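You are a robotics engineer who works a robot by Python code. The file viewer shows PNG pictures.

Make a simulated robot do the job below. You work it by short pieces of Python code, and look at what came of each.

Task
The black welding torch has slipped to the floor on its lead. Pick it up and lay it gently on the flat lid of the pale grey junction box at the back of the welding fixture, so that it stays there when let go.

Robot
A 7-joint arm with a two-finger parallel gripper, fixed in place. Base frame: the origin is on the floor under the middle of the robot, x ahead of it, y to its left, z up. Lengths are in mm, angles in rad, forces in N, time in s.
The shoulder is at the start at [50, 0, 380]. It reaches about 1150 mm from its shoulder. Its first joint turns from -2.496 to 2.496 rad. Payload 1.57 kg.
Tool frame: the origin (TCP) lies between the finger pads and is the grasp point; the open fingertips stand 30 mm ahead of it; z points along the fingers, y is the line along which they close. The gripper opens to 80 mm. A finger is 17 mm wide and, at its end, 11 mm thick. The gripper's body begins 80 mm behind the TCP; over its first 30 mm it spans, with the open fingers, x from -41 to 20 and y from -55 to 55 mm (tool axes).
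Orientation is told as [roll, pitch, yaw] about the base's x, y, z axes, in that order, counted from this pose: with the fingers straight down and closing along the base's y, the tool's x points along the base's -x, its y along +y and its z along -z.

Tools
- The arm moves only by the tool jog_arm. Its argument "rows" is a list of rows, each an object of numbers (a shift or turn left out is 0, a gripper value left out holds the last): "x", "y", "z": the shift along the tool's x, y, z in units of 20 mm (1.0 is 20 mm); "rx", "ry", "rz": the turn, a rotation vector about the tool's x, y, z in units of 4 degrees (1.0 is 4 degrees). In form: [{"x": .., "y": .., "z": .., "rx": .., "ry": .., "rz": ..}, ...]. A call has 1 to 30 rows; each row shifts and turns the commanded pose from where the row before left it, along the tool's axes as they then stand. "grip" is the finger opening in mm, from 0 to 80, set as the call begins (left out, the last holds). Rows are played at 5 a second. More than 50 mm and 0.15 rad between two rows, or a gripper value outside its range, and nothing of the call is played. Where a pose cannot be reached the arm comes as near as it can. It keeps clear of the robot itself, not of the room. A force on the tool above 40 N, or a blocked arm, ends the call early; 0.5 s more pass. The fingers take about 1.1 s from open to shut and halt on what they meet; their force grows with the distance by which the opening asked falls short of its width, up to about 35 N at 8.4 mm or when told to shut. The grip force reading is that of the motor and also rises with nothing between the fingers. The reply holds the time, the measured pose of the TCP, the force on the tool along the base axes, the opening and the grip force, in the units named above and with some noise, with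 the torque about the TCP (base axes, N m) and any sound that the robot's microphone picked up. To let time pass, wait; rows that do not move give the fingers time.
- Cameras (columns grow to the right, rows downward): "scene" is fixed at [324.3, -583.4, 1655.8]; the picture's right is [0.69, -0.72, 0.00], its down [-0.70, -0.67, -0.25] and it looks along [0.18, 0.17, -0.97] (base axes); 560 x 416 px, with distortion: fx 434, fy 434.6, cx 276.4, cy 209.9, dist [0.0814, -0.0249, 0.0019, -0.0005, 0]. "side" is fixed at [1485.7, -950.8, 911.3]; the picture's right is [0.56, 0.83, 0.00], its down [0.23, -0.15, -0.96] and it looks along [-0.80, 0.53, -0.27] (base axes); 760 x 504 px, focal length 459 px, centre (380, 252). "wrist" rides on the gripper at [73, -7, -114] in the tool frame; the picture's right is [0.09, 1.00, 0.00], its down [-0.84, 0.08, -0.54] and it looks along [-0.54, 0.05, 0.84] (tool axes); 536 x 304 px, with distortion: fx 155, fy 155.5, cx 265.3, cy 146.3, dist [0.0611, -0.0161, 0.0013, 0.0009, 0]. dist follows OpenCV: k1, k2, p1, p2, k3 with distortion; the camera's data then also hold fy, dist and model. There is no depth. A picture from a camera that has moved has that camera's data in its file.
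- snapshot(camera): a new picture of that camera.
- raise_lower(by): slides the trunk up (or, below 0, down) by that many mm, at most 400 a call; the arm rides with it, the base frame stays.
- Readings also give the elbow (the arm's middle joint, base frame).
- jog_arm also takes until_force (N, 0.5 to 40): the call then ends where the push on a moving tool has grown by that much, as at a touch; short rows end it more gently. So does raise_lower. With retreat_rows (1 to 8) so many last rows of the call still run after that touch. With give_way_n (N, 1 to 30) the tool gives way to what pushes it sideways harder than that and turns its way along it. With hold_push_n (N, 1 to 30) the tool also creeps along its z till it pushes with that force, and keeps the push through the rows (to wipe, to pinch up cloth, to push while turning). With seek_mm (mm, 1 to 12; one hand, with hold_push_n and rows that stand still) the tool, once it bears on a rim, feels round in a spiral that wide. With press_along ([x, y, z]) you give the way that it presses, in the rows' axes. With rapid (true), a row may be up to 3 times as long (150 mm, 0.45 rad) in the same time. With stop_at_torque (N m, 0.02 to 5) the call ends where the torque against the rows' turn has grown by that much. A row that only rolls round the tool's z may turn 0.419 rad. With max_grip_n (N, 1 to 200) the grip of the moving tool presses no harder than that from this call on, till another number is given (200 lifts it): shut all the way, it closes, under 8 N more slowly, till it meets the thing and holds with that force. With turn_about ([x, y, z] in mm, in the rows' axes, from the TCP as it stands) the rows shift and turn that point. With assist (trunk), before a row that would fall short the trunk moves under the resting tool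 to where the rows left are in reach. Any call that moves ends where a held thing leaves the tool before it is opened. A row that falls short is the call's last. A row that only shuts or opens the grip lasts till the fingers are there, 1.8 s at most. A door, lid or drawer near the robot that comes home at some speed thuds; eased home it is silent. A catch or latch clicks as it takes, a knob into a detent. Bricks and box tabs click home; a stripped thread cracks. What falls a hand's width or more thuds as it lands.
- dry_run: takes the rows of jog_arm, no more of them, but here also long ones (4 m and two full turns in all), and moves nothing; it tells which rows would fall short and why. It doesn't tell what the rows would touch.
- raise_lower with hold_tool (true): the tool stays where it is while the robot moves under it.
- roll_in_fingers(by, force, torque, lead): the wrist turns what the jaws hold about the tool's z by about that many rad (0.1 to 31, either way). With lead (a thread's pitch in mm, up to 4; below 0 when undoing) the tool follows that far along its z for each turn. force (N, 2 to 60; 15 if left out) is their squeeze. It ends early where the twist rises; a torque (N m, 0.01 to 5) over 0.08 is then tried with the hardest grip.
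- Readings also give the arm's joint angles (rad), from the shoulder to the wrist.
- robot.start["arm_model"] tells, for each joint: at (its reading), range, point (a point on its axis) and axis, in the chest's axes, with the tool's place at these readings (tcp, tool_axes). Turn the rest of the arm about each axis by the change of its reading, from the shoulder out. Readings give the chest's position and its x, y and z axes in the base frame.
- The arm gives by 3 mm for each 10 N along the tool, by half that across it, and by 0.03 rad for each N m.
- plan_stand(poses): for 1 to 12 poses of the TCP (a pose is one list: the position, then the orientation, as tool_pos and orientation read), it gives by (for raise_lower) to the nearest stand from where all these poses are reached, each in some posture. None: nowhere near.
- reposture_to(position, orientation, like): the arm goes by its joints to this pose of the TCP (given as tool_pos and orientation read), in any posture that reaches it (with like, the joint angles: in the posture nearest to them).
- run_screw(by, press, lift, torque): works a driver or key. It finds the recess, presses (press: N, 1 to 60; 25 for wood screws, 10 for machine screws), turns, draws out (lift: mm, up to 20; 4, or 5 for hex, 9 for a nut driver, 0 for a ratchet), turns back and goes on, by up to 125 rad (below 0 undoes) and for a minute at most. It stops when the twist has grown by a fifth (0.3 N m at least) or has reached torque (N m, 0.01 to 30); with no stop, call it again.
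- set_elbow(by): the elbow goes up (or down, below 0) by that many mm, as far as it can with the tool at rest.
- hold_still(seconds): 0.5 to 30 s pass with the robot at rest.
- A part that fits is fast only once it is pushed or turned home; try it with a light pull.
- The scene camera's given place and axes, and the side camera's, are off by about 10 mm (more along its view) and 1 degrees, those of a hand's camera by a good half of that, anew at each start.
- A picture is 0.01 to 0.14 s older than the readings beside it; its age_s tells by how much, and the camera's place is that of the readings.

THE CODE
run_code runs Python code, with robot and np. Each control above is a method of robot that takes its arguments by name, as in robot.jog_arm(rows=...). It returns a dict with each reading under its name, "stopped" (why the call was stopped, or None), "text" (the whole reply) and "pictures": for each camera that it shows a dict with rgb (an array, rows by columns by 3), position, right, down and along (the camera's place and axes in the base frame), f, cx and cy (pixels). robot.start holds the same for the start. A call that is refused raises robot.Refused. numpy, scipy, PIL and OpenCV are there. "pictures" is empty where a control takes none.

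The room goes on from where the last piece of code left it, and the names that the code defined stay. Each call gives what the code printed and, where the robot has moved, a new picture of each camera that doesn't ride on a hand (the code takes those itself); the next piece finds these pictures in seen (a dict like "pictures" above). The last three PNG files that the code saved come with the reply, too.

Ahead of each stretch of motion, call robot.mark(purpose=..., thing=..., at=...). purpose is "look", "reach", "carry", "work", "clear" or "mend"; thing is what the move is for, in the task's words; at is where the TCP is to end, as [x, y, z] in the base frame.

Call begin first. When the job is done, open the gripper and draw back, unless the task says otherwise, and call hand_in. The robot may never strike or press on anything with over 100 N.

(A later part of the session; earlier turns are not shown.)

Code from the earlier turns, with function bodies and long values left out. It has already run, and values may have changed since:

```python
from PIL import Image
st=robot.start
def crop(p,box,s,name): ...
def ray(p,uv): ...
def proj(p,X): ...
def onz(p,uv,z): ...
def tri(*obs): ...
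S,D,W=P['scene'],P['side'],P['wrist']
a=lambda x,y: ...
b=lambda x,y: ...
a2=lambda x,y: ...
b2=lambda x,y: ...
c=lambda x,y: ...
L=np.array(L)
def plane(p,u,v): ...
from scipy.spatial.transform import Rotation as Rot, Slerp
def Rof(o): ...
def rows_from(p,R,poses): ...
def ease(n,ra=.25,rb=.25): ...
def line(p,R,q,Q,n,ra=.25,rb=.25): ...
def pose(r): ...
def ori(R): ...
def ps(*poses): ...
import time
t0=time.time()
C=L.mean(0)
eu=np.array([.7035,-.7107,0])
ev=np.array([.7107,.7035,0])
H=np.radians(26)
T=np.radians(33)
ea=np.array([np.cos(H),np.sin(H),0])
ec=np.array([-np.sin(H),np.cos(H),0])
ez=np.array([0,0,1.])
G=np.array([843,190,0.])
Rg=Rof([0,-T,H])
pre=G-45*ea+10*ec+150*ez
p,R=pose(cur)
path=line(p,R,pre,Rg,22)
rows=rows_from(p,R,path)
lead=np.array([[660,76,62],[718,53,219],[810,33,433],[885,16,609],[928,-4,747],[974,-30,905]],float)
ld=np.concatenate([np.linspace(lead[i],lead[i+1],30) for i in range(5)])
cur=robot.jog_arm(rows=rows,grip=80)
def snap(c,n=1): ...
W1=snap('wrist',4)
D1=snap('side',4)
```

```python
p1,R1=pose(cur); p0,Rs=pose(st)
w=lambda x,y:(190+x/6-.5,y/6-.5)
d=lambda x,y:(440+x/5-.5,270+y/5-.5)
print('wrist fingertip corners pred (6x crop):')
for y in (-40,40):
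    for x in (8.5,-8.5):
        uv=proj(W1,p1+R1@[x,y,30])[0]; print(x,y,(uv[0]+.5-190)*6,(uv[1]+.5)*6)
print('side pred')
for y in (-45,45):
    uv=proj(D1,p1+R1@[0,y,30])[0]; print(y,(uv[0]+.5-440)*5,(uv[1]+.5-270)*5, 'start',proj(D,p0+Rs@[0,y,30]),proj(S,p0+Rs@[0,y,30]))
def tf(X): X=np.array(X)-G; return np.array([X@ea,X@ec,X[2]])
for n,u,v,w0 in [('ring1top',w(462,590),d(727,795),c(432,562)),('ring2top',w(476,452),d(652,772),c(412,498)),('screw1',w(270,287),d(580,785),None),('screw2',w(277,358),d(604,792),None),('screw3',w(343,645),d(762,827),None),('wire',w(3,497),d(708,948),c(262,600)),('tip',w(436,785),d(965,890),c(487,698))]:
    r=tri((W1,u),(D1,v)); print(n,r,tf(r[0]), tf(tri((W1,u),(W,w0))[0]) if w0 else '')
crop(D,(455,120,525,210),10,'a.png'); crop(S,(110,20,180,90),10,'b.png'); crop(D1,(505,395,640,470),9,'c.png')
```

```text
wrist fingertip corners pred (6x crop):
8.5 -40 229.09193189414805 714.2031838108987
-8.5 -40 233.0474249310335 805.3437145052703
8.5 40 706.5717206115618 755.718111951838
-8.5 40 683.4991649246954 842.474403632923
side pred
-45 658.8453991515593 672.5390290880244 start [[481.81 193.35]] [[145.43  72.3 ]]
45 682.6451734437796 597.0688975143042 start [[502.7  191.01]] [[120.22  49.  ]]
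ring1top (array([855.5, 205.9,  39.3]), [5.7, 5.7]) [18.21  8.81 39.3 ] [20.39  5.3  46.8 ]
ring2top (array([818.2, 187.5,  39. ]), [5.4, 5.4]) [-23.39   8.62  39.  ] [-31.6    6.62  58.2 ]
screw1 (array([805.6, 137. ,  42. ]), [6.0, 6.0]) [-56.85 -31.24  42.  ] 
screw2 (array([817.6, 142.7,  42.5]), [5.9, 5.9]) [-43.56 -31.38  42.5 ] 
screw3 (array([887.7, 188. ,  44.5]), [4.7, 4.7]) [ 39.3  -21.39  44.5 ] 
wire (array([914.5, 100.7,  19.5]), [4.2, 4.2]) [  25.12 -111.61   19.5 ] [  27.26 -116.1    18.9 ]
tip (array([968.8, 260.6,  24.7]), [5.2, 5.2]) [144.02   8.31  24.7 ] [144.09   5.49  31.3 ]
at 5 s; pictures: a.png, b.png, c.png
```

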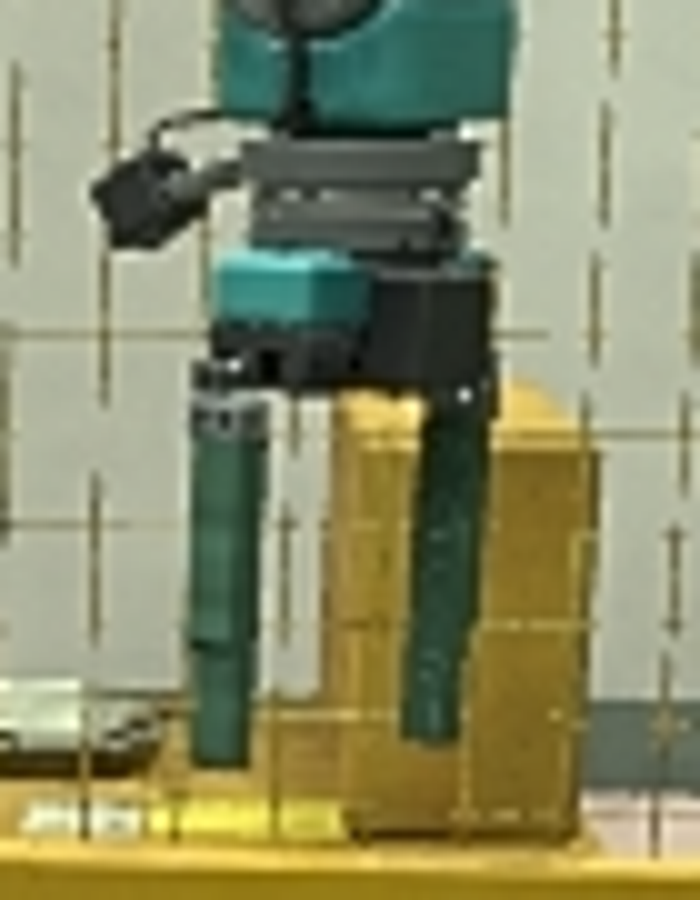

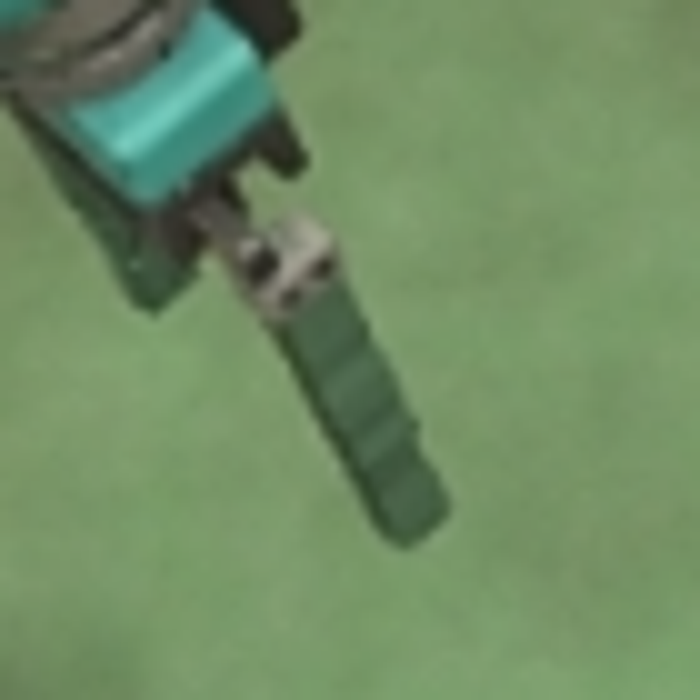

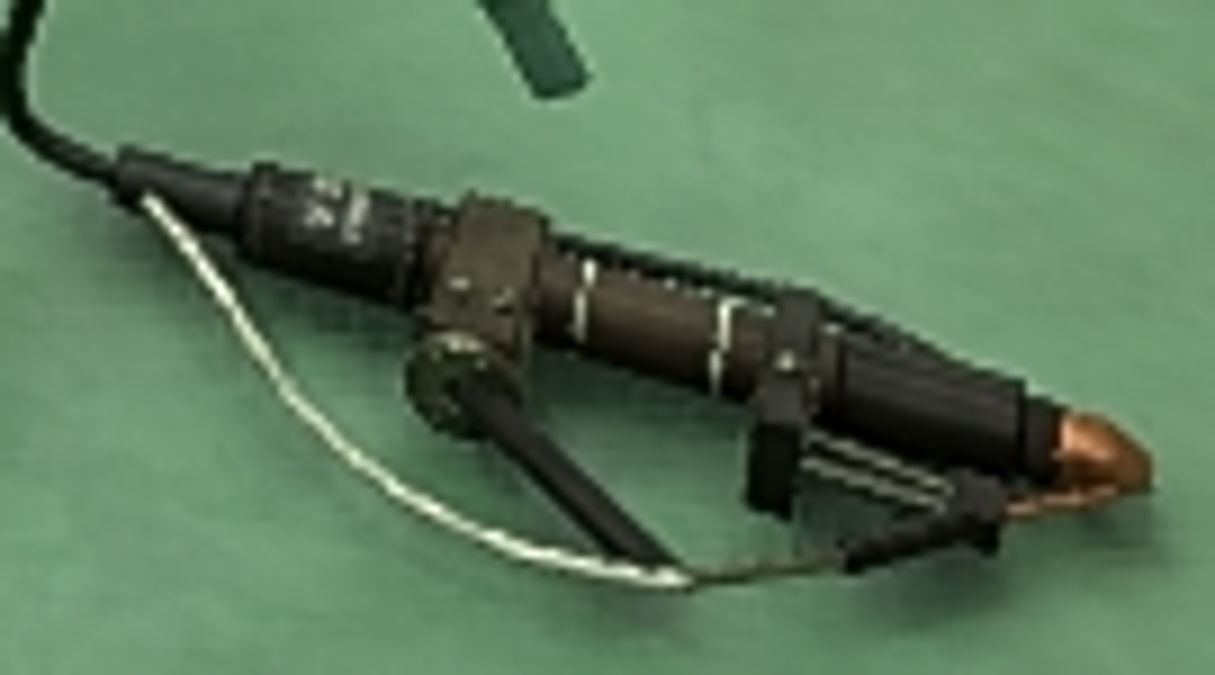

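```python
from scipy.optimize import least_squares
def adj(p,e,Rt=None):
    o=dict(p); Rr=Rot.from_rotvec(e[3:] if Rt is None else Rt@e[3:]).as_matrix()
    o['position']=p['position']+(e[:3] if Rt is None else Rt@e[:3])
    for k in ('right','down','along'): o[k]=Rr@p[k]
    return o
d9=lambda x,y:(505+x/9-.5,395+y/9-.5)
known=[('W1',p1+R1@[8,-40,30],w(216,731),1.),('W1',p1+R1@[-8,-40,30],w(218,805),1.5),('W1',p1+R1@[8,40,30],w(703,778),1.),('W1',p1+R1@[-8,40,30],w(684,853),1.),
 ('D',p0+Rs@[0,-45,30],(476.5,196.3),.7),('D',p0+Rs@[0,45,30],(497.5,193.8),.7),('D',p1+R1@[0,-45,30],d(636,675),.7),('D',p1+R1@[0,45,30],d(660,599),.7),
 ('S',p0+Rs@[0,-45,30],(151.3,72.0),1.),('S',p0+Rs@[0,45,30],(125,49.3),1.)]
feat={'ring1':[('W1',w(462,590),1),('D',d9(728,305),1),('W',c(432,562),1),('S',a(343,453),1)],
'ring2':[('W1',w(476,452),1),('D',d9(590,266),1),('W',c(412,498),1),('S',a(313,524),1)],
'screw1':[('W1',w(270,287),.5),('D',d9(460,287),.5)],
'screw2':[('W1',w(277,358),.5),('D',d9(505,298),.5),('S',a(372,603),1)],
'screw3':[('W1',w(343,645),.5),('D',d9(787,361),.5),('S',a(415,428),1)],
'wire':[('W1',w(3,497),1),('D',d9(692,580),1),('W',c(262,600),1),('S',a(582,535),1)],
'tip':[('W1',w(436,783),1.5),('D',d9(1153,478),1),('W',c(487,698),1),('S',a(430,255),1.5)],
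'L0':[('S',a2(111,184),.5),('D',b2(1042,143),.5)],'L1':[('S',a2(663,177),.5),('D',b2(886,243),.5)],'L2':[('S',a2(744,950),.5),('D',b2(145,213),.5)],'L3':[('S',a2(124,952),.5),('D',b2(468,130),.5)],
'plate':[('S',(439.5,99.5),1),('D',(465,351),1),('W',(157,86),1)],
'rear':[('S',a(235,805),1.5),('D',b(235,267),1),('W',c(328,262),1.5)]}
names=list(feat)
def cams(x): return dict(S=adj(S,x[0:6]),D=adj(D,x[6:12]),W=adj(W,x[12:18],Rs),W1=adj(W1,x[12:18],R1))
cm=cams(np.zeros(18))
X0=np.array([tri(*[(cm[k],u) for k,u,s in feat[n]])[0] for n in names])
sig=np.array([8]*3+[.012]*3+[8]*3+[.012]*3+[4]*3+[.007]*3)
def res(x):
    cm=cams(x[:18]);X=x[18:].reshape(-1,3);r=list(x[:18]/sig)
    for k,Y,u,s in known: r+=list((proj(cm[k],Y)[0]-u)/s)
    for n,Y in zip(names,X):
        for k,u,s in feat[n]: r+=list((proj(cm[k],Y)[0]-u)/s)
    z=X[7:11,2]; r+=list((z-z.mean())/1.)
    return np.array(r)
sol=least_squares(res,np.r_[np.zeros(18),X0.ravel()],x_scale=np.r_[sig,np.ones(X0.size)*5],loss='soft_l1')
E=sol.x[:18];print(E.reshape(3,6)*[1,1,1,57.3,57.3,57.3],np.abs(res(sol.x)).max(),np.sqrt((res(sol.x)**2).mean()))
XX=dict(zip(names,sol.x[18:].reshape(-1,3)))
for n in names: print(n,XX[n],tf(XX[n]))
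cm=cams(E); Wc=cm['W1']
zt=XX['screw1'][2]
for n,u in [('br rear L',w(182,226)),('br rear R',w(620,266)),('br front R',w(592,402)),('br front L',w(210,362)),('cl rear L',w(260,607)),('cl rear R',w(528,630)),('cl front R',w(523,660))]: print(n,tf(onz(Wc,u,zt)))
for n,u in [('barrel L',w(405,480)),('barrel R',w(532,490)),('hose L',w(606,480)),('hose R',w(636,480)),('hose L',w(625,380)),('hose R',w(660,380)),('hose L',w(585,570)),('hose R',w(612,575))]: print(n,tf(onz(Wc,u,24)))
for n,u in [('br bottom',w(200,95)),('cl bottom',w(272,515))]: print(n,tf(onz(Wc,u,0)),tf(onz(Wc,u,8)))
```

```text
[[-4.74 -0.64 -4.06  0.53  0.39 -0.08]
 [ 4.   -2.63  6.21 -0.15  0.33 -0.63]
 [ 1.36 -0.53  2.99 -0.19 -0.17 -0.88]] 129.1331546702196 13.656024177541944
ring1 [861.77 213.5   36.41] [27.18 12.89 36.41]
ring2 [823.17 193.77  36.44] [-16.17  12.09  36.44]
screw1 [809.9  142.07  42.11] [-50.76 -28.57  42.11]
screw2 [821.84 148.02  42.39] [-37.42 -28.45  42.39]
screw3 [893.39 194.71  42.25] [ 47.35 -17.86  42.25]
wire [919.83 105.58  18.41] [  32.04 -109.56   18.41]
tip [976.74 268.97  20.16] [154.82  12.35  20.16]
L0 [ 520.58 -379.16  747.16] [-539.3  -370.22  747.16]
L1 [ 731.08 -590.7   746.16] [-442.83 -652.62  746.16]
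L2 [ 453.67 -863.39  747.21] [-811.71 -776.11  747.21]
L3 [ 245.06 -652.71  746.82] [-906.84 -495.3   746.82]
plate [ 803.32 -245.32  404.66] [-226.5  -373.87  404.66]
rear [689.24 122.55  22.46] [-167.77    6.78   22.46]
br rear L [-58.97 -42.45  42.11]
br rear R [-61.95  31.91  42.11]
br front R [-35.98  33.08  42.11]
br front L [-34.42 -41.67  42.11]
cl rear L [ 35.23 -39.48  42.11]
cl rear R [33.   31.63 42.11]
cl front R [45.74 32.3  42.11]
barrel L [ 5.15 -3.74 24.  ]
barrel R [ 3.81 27.34 24.  ]
hose L [-1.51 44.37 24.  ]
hose R [-2.44 51.41 24.  ]
hose L [-27.61  42.07  24.  ]
hose R [-28.5   49.38  24.  ]
hose L [28.46 45.93 24.  ]
hose R [29.27 53.52 24.  ]
br bottom [-55.62 -46.57   0.  ] [-59.9  -44.61   8.  ]
cl bottom [ 46.07 -42.87   0.  ] [ 37.83 -41.06   8.  ]
at 5 s; pictures: none, as the robot has not moved
```

```python
del feat['plate']; names=list(feat); cm=cams(np.zeros(18))
X0=np.array([tri(*[(cm[k],u) for k,u,s in feat[n]])[0] for n in names])
sol=least_squares(res,np.r_[np.zeros(18),X0.ravel()],x_scale=np.r_[sig,np.ones(X0.size)*5],loss='soft_l1')
E=sol.x[:18];print(E.reshape(3,6)*[1,1,1,57.3,57.3,57.3],np.abs(res(sol.x)).max(),np.sqrt((res(sol.x)**2).mean()))
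XX=dict(zip(names,sol.x[18:].reshape(-1,3)))
for n in names: print(n,XX[n],tf(XX[n]))
cm=cams(E); Wc=cm['W1']
zt=XX['screw1'][2]-1
for n,u in [('br rear L',w(182,226)),('br rear R',w(620,266)),('br front R',w(592,402)),('br front L',w(210,362)),('cl rear L',w(260,607)),('cl rear R',w(528,630)),('cl front R',w(523,660))]: print(n,tf(onz(Wc,u,zt)))
for n,u in [('barrel L',w(405,480)),('barrel R',w(532,490)),('hose L',w(606,480)),('hose R',w(636,480)),('hose L',w(625,380)),('hose R',w(660,380)),('hose L',w(585,570)),('hose R',w(612,575))]: print(n,tf(onz(Wc,u,21)))
for n,u in [('br bottom',w(200,95)),('cl bottom',w(272,515))]: print(n,tf(onz(Wc,u,0)),tf(onz(Wc,u,8)))
# hose height: side view ray vs wrist plane
o,n=plane(Wc,w(642,380),w(598,572))
for uv in [d9(600,250),d9(680,268),d9(750,284)]:
    oo,r=ray(cm['D'],uv); print('hose',tf(oo+r*((o-oo)@n/(r@n))))
```

```text
[[-3.06 -1.84 -3.07  0.52  0.37  0.06]
 [ 4.61 -2.42  8.89 -0.21  0.28 -0.6 ]
 [ 0.76 -0.98  3.71 -0.6  -0.01 -0.49]] 2.8157753582517273 0.5389344065172227
ring1 [861.71 214.39  35.77] [27.51 13.72 35.77]
ring2 [823.06 194.76  35.85] [-15.84  13.02  35.85]
screw1 [809.63 143.02  41.43] [-50.59 -27.6   41.43]
screw2 [821.58 148.93  41.68] [-37.26 -27.52  41.68]
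screw3 [893.17 195.47  41.42] [ 47.49 -17.08  41.42]
wire [919.24 106.68  16.87] [  32.   -108.31   16.87]
tip [976.65 270.03  19.26] [155.2   13.35  19.26]
L0 [ 521.91 -380.09  748.62] [-538.51 -371.63  748.62]
L1 [ 732.54 -591.26  747.86] [-441.76 -653.76  747.86]
L2 [ 456.18 -864.11  748.97] [-809.76 -777.86  748.97]
L3 [ 247.26 -654.01  748.36] [-905.44 -497.43  748.36]
rear [688.56 123.9   21.15] [-167.78    8.29   21.15]
br rear L [-58.22 -41.68  40.43]
br rear R [-60.6   33.11  40.43]
br front R [-34.45  34.23  40.43]
br front L [-33.62 -40.92  40.43]
cl rear L [ 36.06 -38.82  40.43]
cl rear R [34.81 32.6  40.43]
cl front R [47.6  33.24 40.43]
barrel L [ 7.54 -2.81 21.  ]
barrel R [ 6.53 28.68 21.  ]
hose L [ 1.33 45.99 21.  ]
hose R [ 0.47 53.16 21.  ]
hose L [-25.11  43.73  21.  ]
hose R [-25.95  51.17  21.  ]
hose L [31.67 47.5  21.  ]
hose R [32.59 55.22 21.  ]
br bottom [-55.98 -44.97   0.  ] [-60.22 -43.08   8.  ]
cl bottom [ 44.92 -41.42   0.  ] [ 36.74 -39.68   8.  ]
hose [-15.64  48.26  19.62]
hose [ 9.74 49.78 20.54]
hose [31.64 51.11 21.21]
at 5 s; pictures: none, as the robot has not moved
```

```python
fin=G-8.8*ea+13*ec+33.5*ez
mid=G-22*ea+13*ec+80*ez
p,R=pose(cur)
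robot.mark(purpose='reach',thing='black welding torch',at=fin.tolist())
cur=robot.jog_arm(rows=rows_from(p,R,line(p,R,mid,Rg,6,.4,.4)),grip=38); print(cur['text']); print(tf(cur['tool_pos']))
W2=snap('wrist',4); D2=snap('side',4)
p2,R2=pose(cur); Wc2=adj(W2,E[12:18],R2)
crop(W2,(0,0,536,304),2,'c.png'); crop(W2,(205,60,325,180),8,'a.png'); crop(D2,(480,330,660,490),6,'b.png')
```

```text
time: 7.6
tool_pos: [817.5, 191.4, 81.2]
orientation: [-0.002, -0.58, 0.455]
contact_force: [0.2, -0.3, 0.8]
moment: [-0.01, 0.0, 0.02]
gripper_width: 37.5
gripper_force: 0.1
joint angles: [-0.77, 0.56, 0.398, 0.152, 0.787, 0.154, -1.096]
elbow: [513.3, 134.8, 459.8]
joints allow a turn about the tool's z of: [4.189, -2.094]
trunk travel left (down, up): [-100.0, 110.0]
chest position: [1.3, 1.7, 464.0]
chest axes: [[1.0, 0.0, -0.003], [0.0, 1.0, -0.0022], [0.003, 0.0022, 1.0]]
[-22.31  12.44  81.2 ]
at 8 s; pictures: scene, side, c.png, a.png, b.png
```

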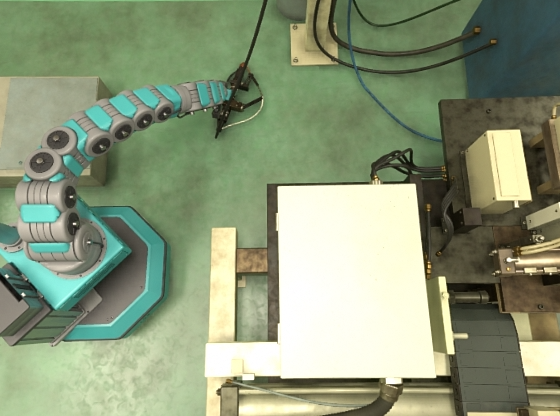

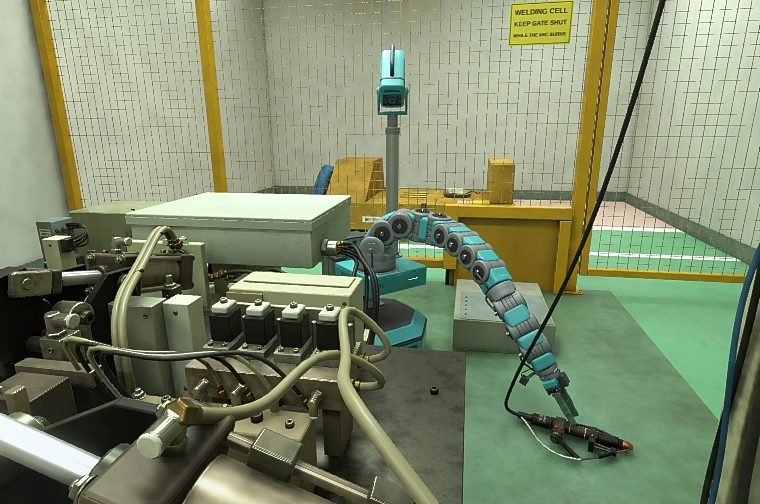

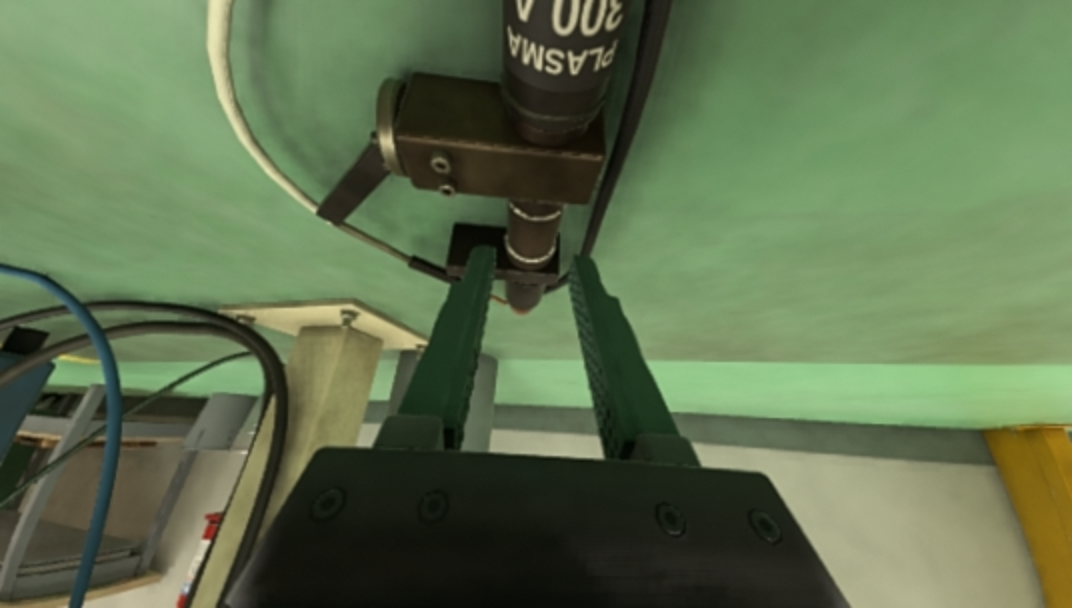

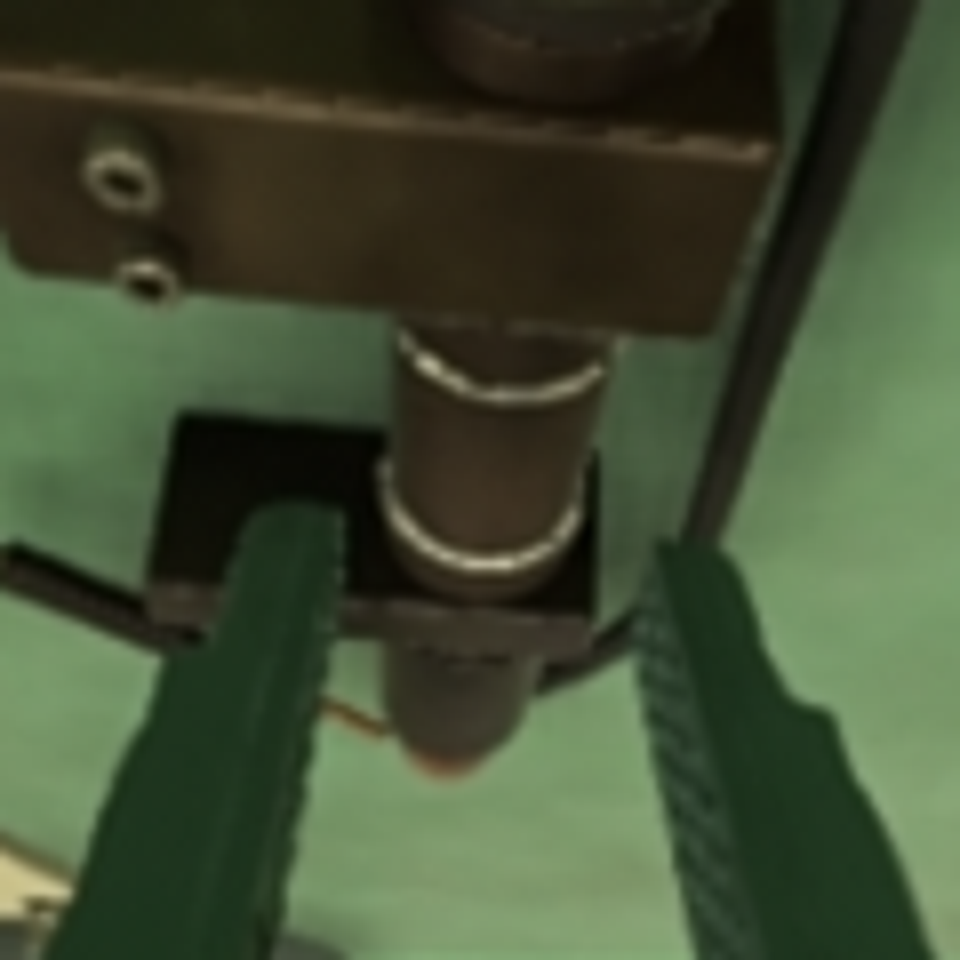

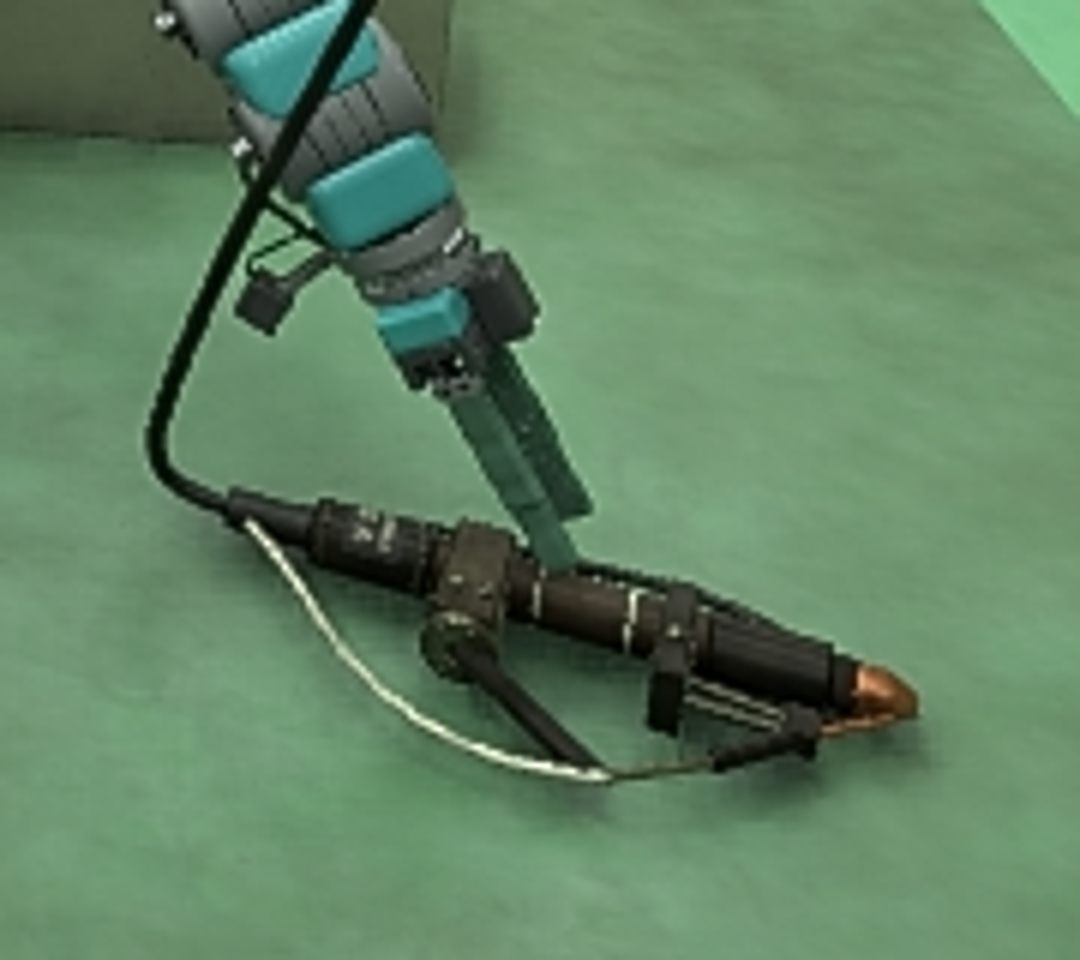

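```python
w2=lambda x,y:(205+x/8-.5,60+y/8-.5)
for n,u,v in [('screw1',w2(121,180),w(270,287)),('screw2',w2(148,282),w(277,358)),('ring2',w2(505,396),w(476,452)),('ring1',w2(478,566),w(462,590))]:
    r=tri((Wc2,u),(Wc,v));print(n,tf(r[0]),r[1],tf(onz(Wc2,u,XX[n][2])))
for n,u in [('barrel L',w2(394,400)),('barrel R',w2(603,410)),('hose L',w2(718,410)),('hose R',w2(762,420)),('hose L',w2(688,520)),('hose R',w2(728,525))]: print(n,tf(onz(Wc2,u,21)))
# finger corners in tool frame
for u in [w2(346,510),w2(260,505),w2(660,540),w2(730,555)]:
    o,r=ray(Wc2,u); o=R2.T@(o-p2); r=R2.T@r; print(o+r*(30-o[2])/r[2])
```

```text
screw1 [-46.05 -28.72  35.2 ] [0.1, 0.1] [-52.36 -26.46  41.43]
screw2 [-32.23 -28.45  35.6 ] [0.3, 0.3] [-39.2  -26.07  41.68]
ring2 [-10.11  13.5   29.3 ] [0.3, 0.3] [-18.76  13.17  35.85]
ring1 [34.12 14.07 29.7 ] [0.2, 0.2] [23.61 13.36 35.77]
barrel L [ 3.98 -1.22 21.  ]
barrel R [ 1.67 28.85 21.  ]
hose L [-0.74 45.01 21.  ]
hose R [ 0.61 51.78 21.  ]
hose L [28.37 47.73 21.  ]
hose R [28.81 54.53 21.  ]
[  9.35 -17.47  30.  ]
[  8.99 -27.83  30.  ]
[ 9.04 21.26 30.  ]
[ 7.83 30.28 30.  ]
at 8 s; pictures: none, as the robot has not moved
```

```python
fin=G-7.5*ea+11.7*ec+33.5*ez
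p,R=pose(cur)
robot.mark(purpose='reach',thing='black welding torch',at=fin.tolist())
cur=robot.jog_arm(rows=rows_from(p,R,line(p,R,fin,R,8,.2,.3)),until_force=6); print(cur['text']); print(tf(cur['tool_pos']))
W3=snap('wrist',4); D3=snap('side',4)
crop(W3,(205,90,325,210),8,'a.png'); crop(D3,(480,330,660,490),6,'b.png')
```

```text
time: 10.3
tool_pos: [831.2, 195.4, 34.2]
orientation: [-0.002, -0.578, 0.455]
contact_force: [0.0, 0.0, 0.0]
moment: [0.0, 0.01, 0.03]
gripper_width: 37.5
gripper_force: 0.0
joint angles: [-0.517, 0.6, 0.213, 0.131, 0.796, 0.127, -1.009]
elbow: [532.3, 125.5, 416.7]
joints allow a turn about the tool's z of: [4.014, -2.967]
trunk travel left (down, up): [-100.0, 110.0]
chest position: [1.6, 0.8, 474.0]
chest axes: [[1.0, 0.0, -0.0032], [0.0, 1.0, -0.0021], [0.0032, 0.0021, 1.0]]
[-8.24 10.03 34.2 ]
at 10 s; pictures: scene, side, a.png, b.png
```

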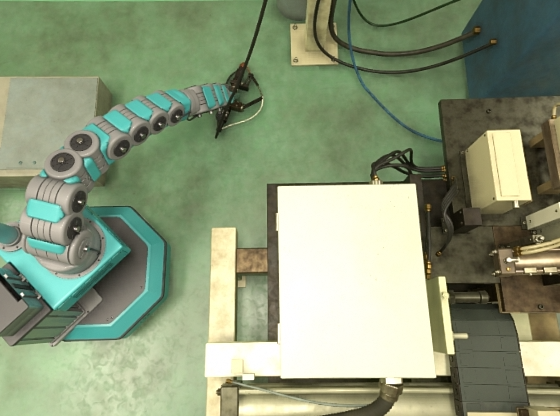

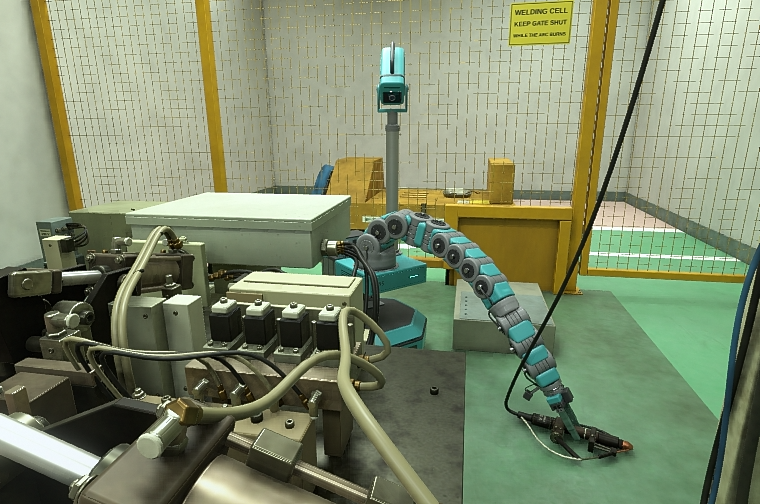

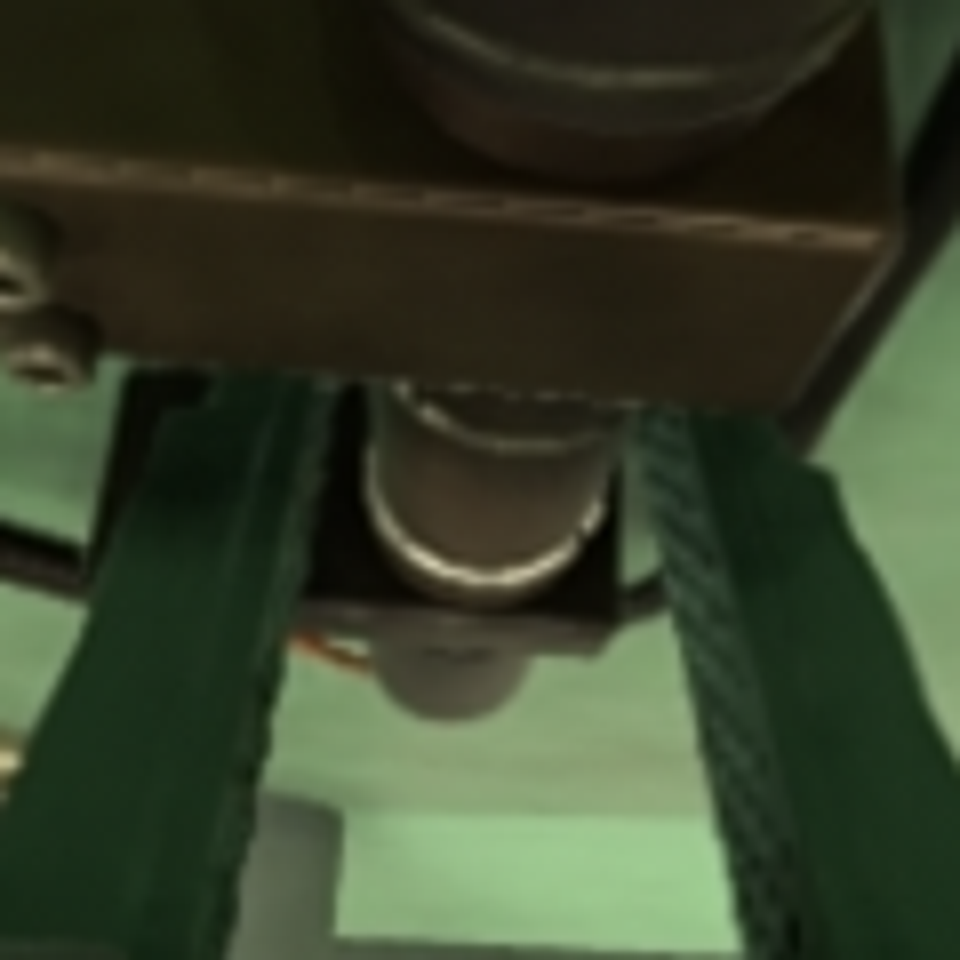

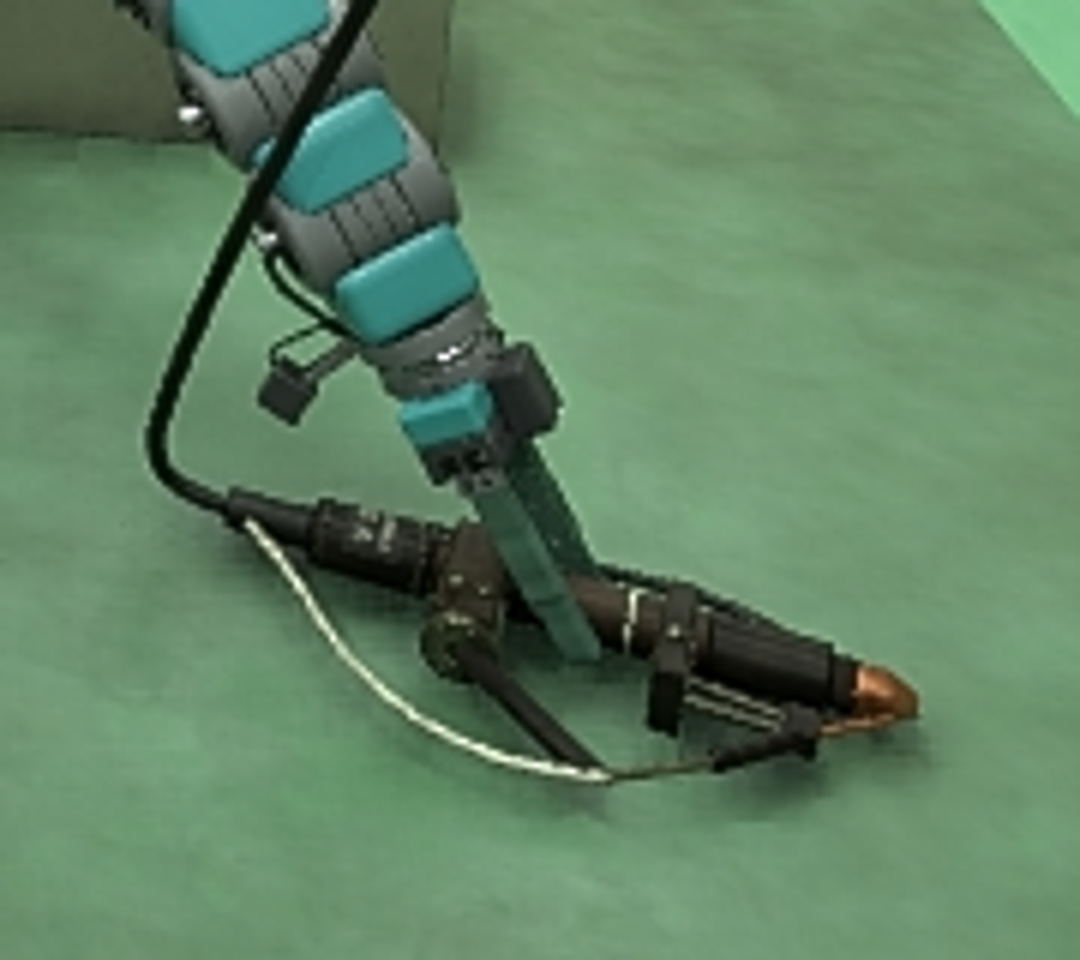

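```python
robot.mark(purpose='reach',thing='black welding torch',at=cur['tool_pos'])
cur=robot.jog_arm(rows=[{}],grip=0); print(cur['text'])
W4=snap('wrist',2); grasp=cur
if 26<cur['gripper_width']<36 and cur['gripper_force']>20:
    robot.mark(purpose='carry',thing='black welding torch',at=(np.array(cur['tool_pos'])+[0,0,105]).tolist())
    cur=robot.raise_lower(by=105); print(cur['text'])
W5=snap('wrist',2); D5=snap('side',2)
Image.fromarray(np.vstack([W4['rgb'],W5['rgb']])).resize((1072,1216),Image.BICUBIC).save('a.png'); crop(D5,(460,270,680,490),5,'b.png')
```

```text
time: 11.1
tool_pos: [831.3, 197.7, 33.4]
orientation: [0.0, -0.578, 0.46]
contact_force: [-1.5, 2.7, -0.6]
mean force: [-0.57, 0.8, -0.16]
moment: [0.18, -0.24, 0.18]
gripper_width: 31.6
gripper_force: 35.2
joint angles: [-0.517, 0.602, 0.213, 0.127, 0.785, 0.131, -0.995]
elbow: [533.1, 125.1, 413.4]
joints allow a turn about the tool's z of: [4.014, -2.094]
trunk travel left (down, up): [-109.0, 101.0]
chest position: [1.6, 0.8, 474.0]
chest axes: [[1.0, 0.0002, -0.0032], [-0.0003, 1.0, -0.0021], [0.0032, 0.0021, 1.0]]
time: 12.8
tool_pos: [833.8, 196.9, 133.7]
orientation: [0.003, -0.581, 0.452]
contact_force: [0.4, -0.6, -10.3]
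moment: [0.26, -0.05, -0.04]
gripper_width: 31.4
gripper_force: 35.2
joint angles: [-0.515, 0.599, 0.213, 0.131, 0.808, 0.127, -1.019]
elbow: [533.5, 120.3, 515.8]
out of reach, approached as far as the arm can: row 1
trunk travel left (down, up): [-210.0, 0.0]
chest position: [3.9, 1.6, 573.2]
chest axes: [[1.0, 0.0, -0.0045], [0.0, 1.0, -0.0023], [0.0045, 0.0023, 1.0]]
at 13 s; pictures: scene, side, a.png, b.png
```

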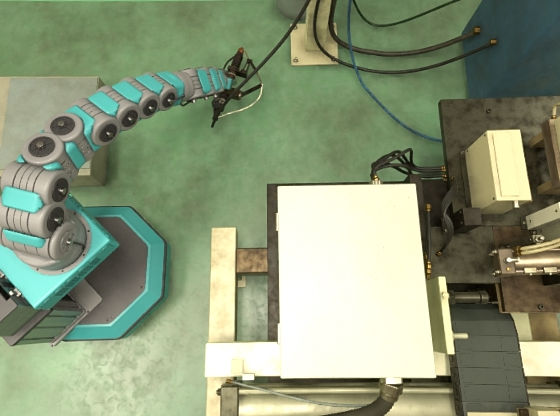

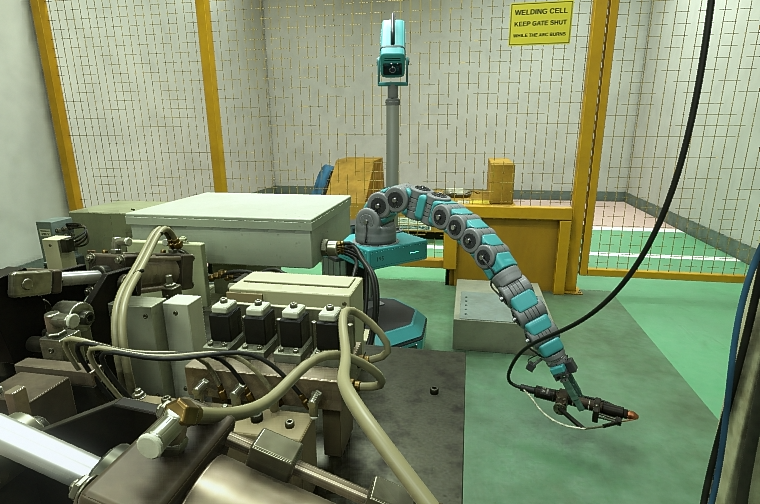

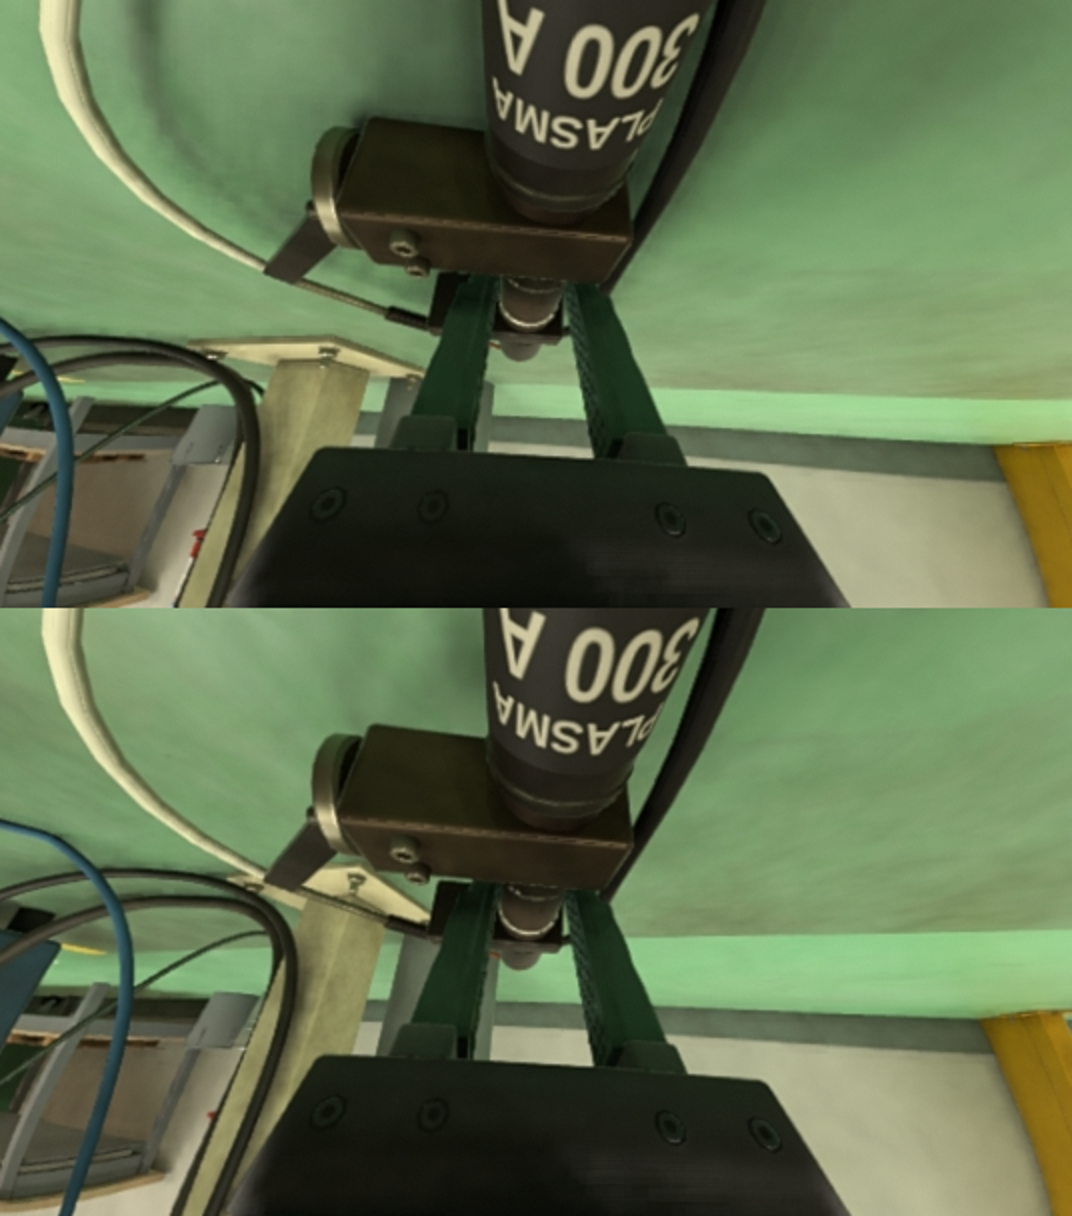

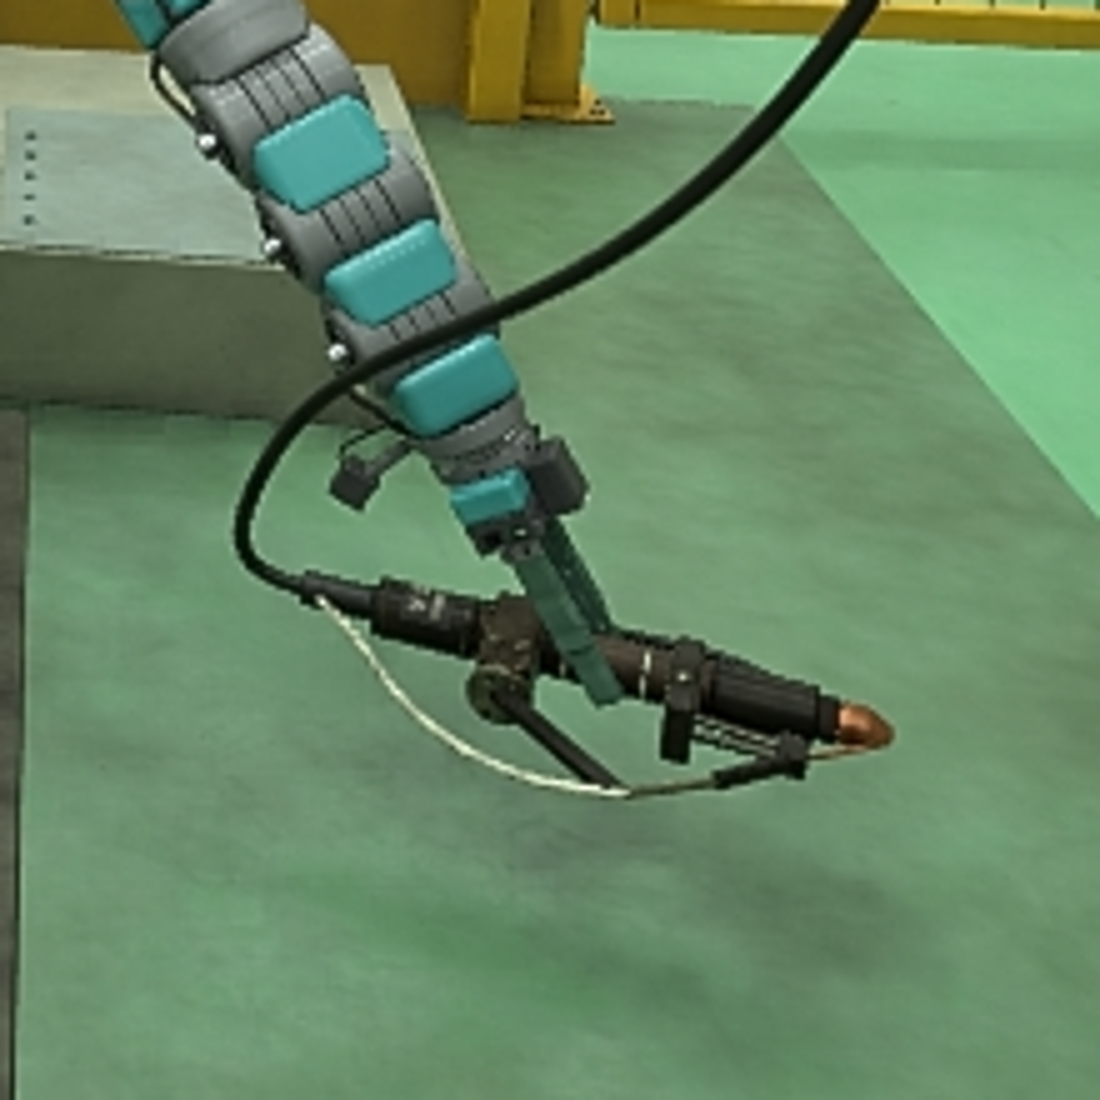

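```python
S5=snap('scene',3); D5=snap('side',3)
Sc=adj(S5,E[:6]); Dc=adj(D5,E[6:12])
crop(S5,(170,0,340,150),6,'a.png'); crop(D5,(480,0,760,440),3,'b.png')
def match(Spts,Dpts):
    sp=np.concatenate([np.linspace(Spts[i],Spts[i+1],40) for i in range(len(Spts)-1)])
    out=[]
    for v in Dpts:
        best=min((tri((Sc,tuple(u)),(Dc,v)) for u in sp[::2]),key=lambda r:r[1][0]); out.append(best[0]); print(v,best)
    return np.array(out)
ld5=match([(212,127),(214,118),(222,103),(235,90),(250,77),(268,58),(285,37),(300,15),(310,0)],[(509,375),(520,354),(545,340),(575,326),(600,307),(625,280),(650,242),(670,200),(686,150)])
```

```text
(509, 375) (array([660.7,  97.5, 157.1]), [0.3, 0.3])
(520, 354) (array([705.9,  82.8, 254.5]), [0.1, 0.1])
(545, 340) (array([816.1,  37.1, 358.6]), [0.1, 0.1])
(575, 326) (array([913. ,   8.2, 443.6]), [0.5, 0.5])
(600, 307) (array([978. , -10.1, 519.5]), [0.5, 0.5])
(625, 280) (array([1022.9,  -22.6,  593.8]), [9.0, 9.0])
(650, 242) (array([1026.6,  -23. ,  653.7]), [49.6, 49.6])
(670, 200) (array([1024.7,  -34.4,  719.3]), [85.6, 85.6])
(686, 150) (array([1017. ,  -56.1,  793.5]), [119.8, 119.8])
at 13 s; pictures: a.png, b.png
```

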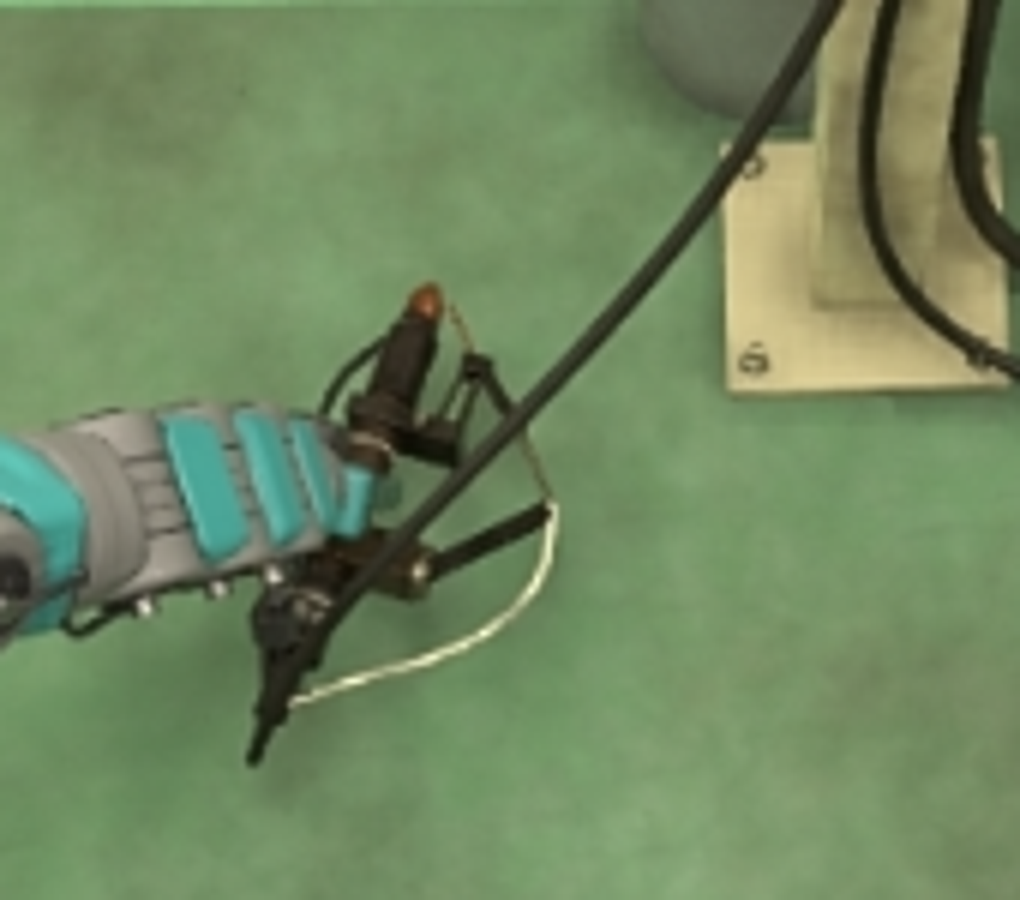

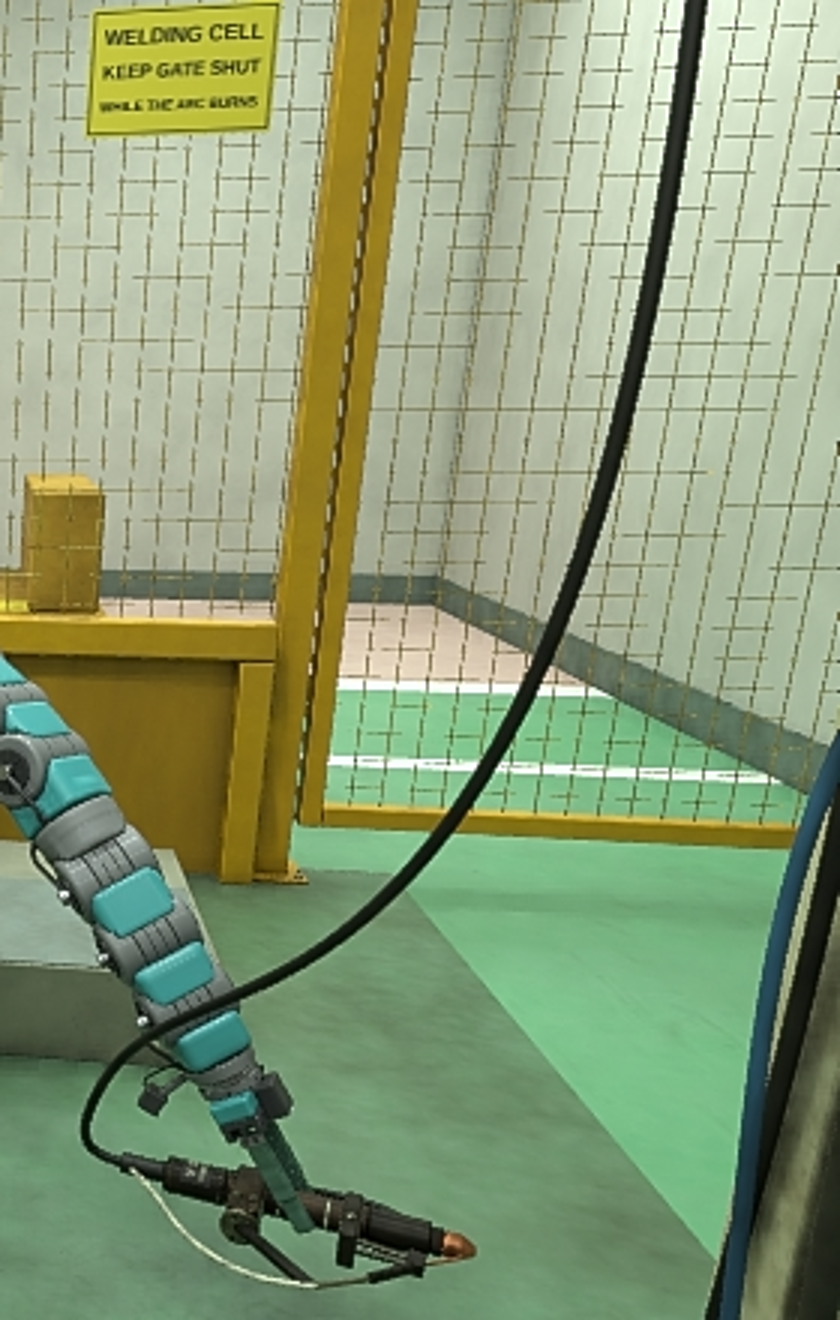

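```python
Lc=np.array([XX['L%d'%i] for i in range(4)]); C=Lc.mean(0); ZL=C[2]
eu=(Lc[1]-Lc[0]+Lc[2]-Lc[3]); eu[2]=0; eu/=np.linalg.norm(eu); ev=np.cross(ez,eu); print(C,eu,ev)
from scipy.interpolate import PchipInterpolator as PC
Tg=0.578
def cyl(r,az,z): return np.array([50+r*np.cos(np.radians(az)),r*np.sin(np.radians(az)),z])
def curve(p,R,way,n,ra=.25,rb=.25):
    # way: list of (pos, tilt, yaw)
    o=ori(R); K=np.array([np.r_[p,o]]+[np.r_[q,0,-t,np.radians(y)] for q,t,y in way])
    s=np.r_[0,np.cumsum(np.linalg.norm(np.diff(K[:,:3],axis=0),axis=1))]
    from scipy.interpolate import CubicSpline
    f=CubicSpline(s,K,bc_type='natural')
    return [(f(u*s[-1])[:3],Rof(f(u*s[-1])[3:])) for u in ease(n,ra,rb)]
p,R=pose(cur)
way1=[(cyl(770,11,480),Tg,24),(cyl(715,1,770),Tg,14),(cyl(690,-8,850),Tg,2)]
path1=curve(p,R,way1,26); rows1=rows_from(p,R,path1)
print(max(np.linalg.norm([r['x'],r['y'],r['z']])*20 for r in rows1), robot.dry_run(rows=rows1)['text'])
for yaw in (-70,-78,-85):
  for dv,du in ((20,0),(30,-10)):
    q=C+ev*dv+eu*du
    way2=[(cyl(695,-30,860),Tg,-38),(q+ez*75,Tg,yaw)]
    pa=path1[2::3]+[path1[-1]]; pb=curve(*path1[-1],way2,12,0,0)+[(q+ez*25,Rof([0,-Tg,np.radians(yaw)]))]
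    print(yaw,q,robot.dry_run(rows=rows_from(p,R,pa+pb))['text'])
```

```text
[ 489.47 -622.37  748.45] [ 0.71 -0.71  0.  ] [ 0.71  0.71 -0.  ]
39.53723699405031 every row is in reach
-70 [ 503.64 -608.25  748.45] every row is in reach
-70 [ 503.67 -594.11  748.45] every row is in reach
-78 [ 503.64 -608.25  748.45] every row is in reach
-78 [ 503.67 -594.11  748.45] every row is in reach
-85 [ 503.64 -608.25  748.45] every row is in reach
-85 [ 503.67 -594.11  748.45] every row is in reach
at 13 s; pictures: scene, side
```

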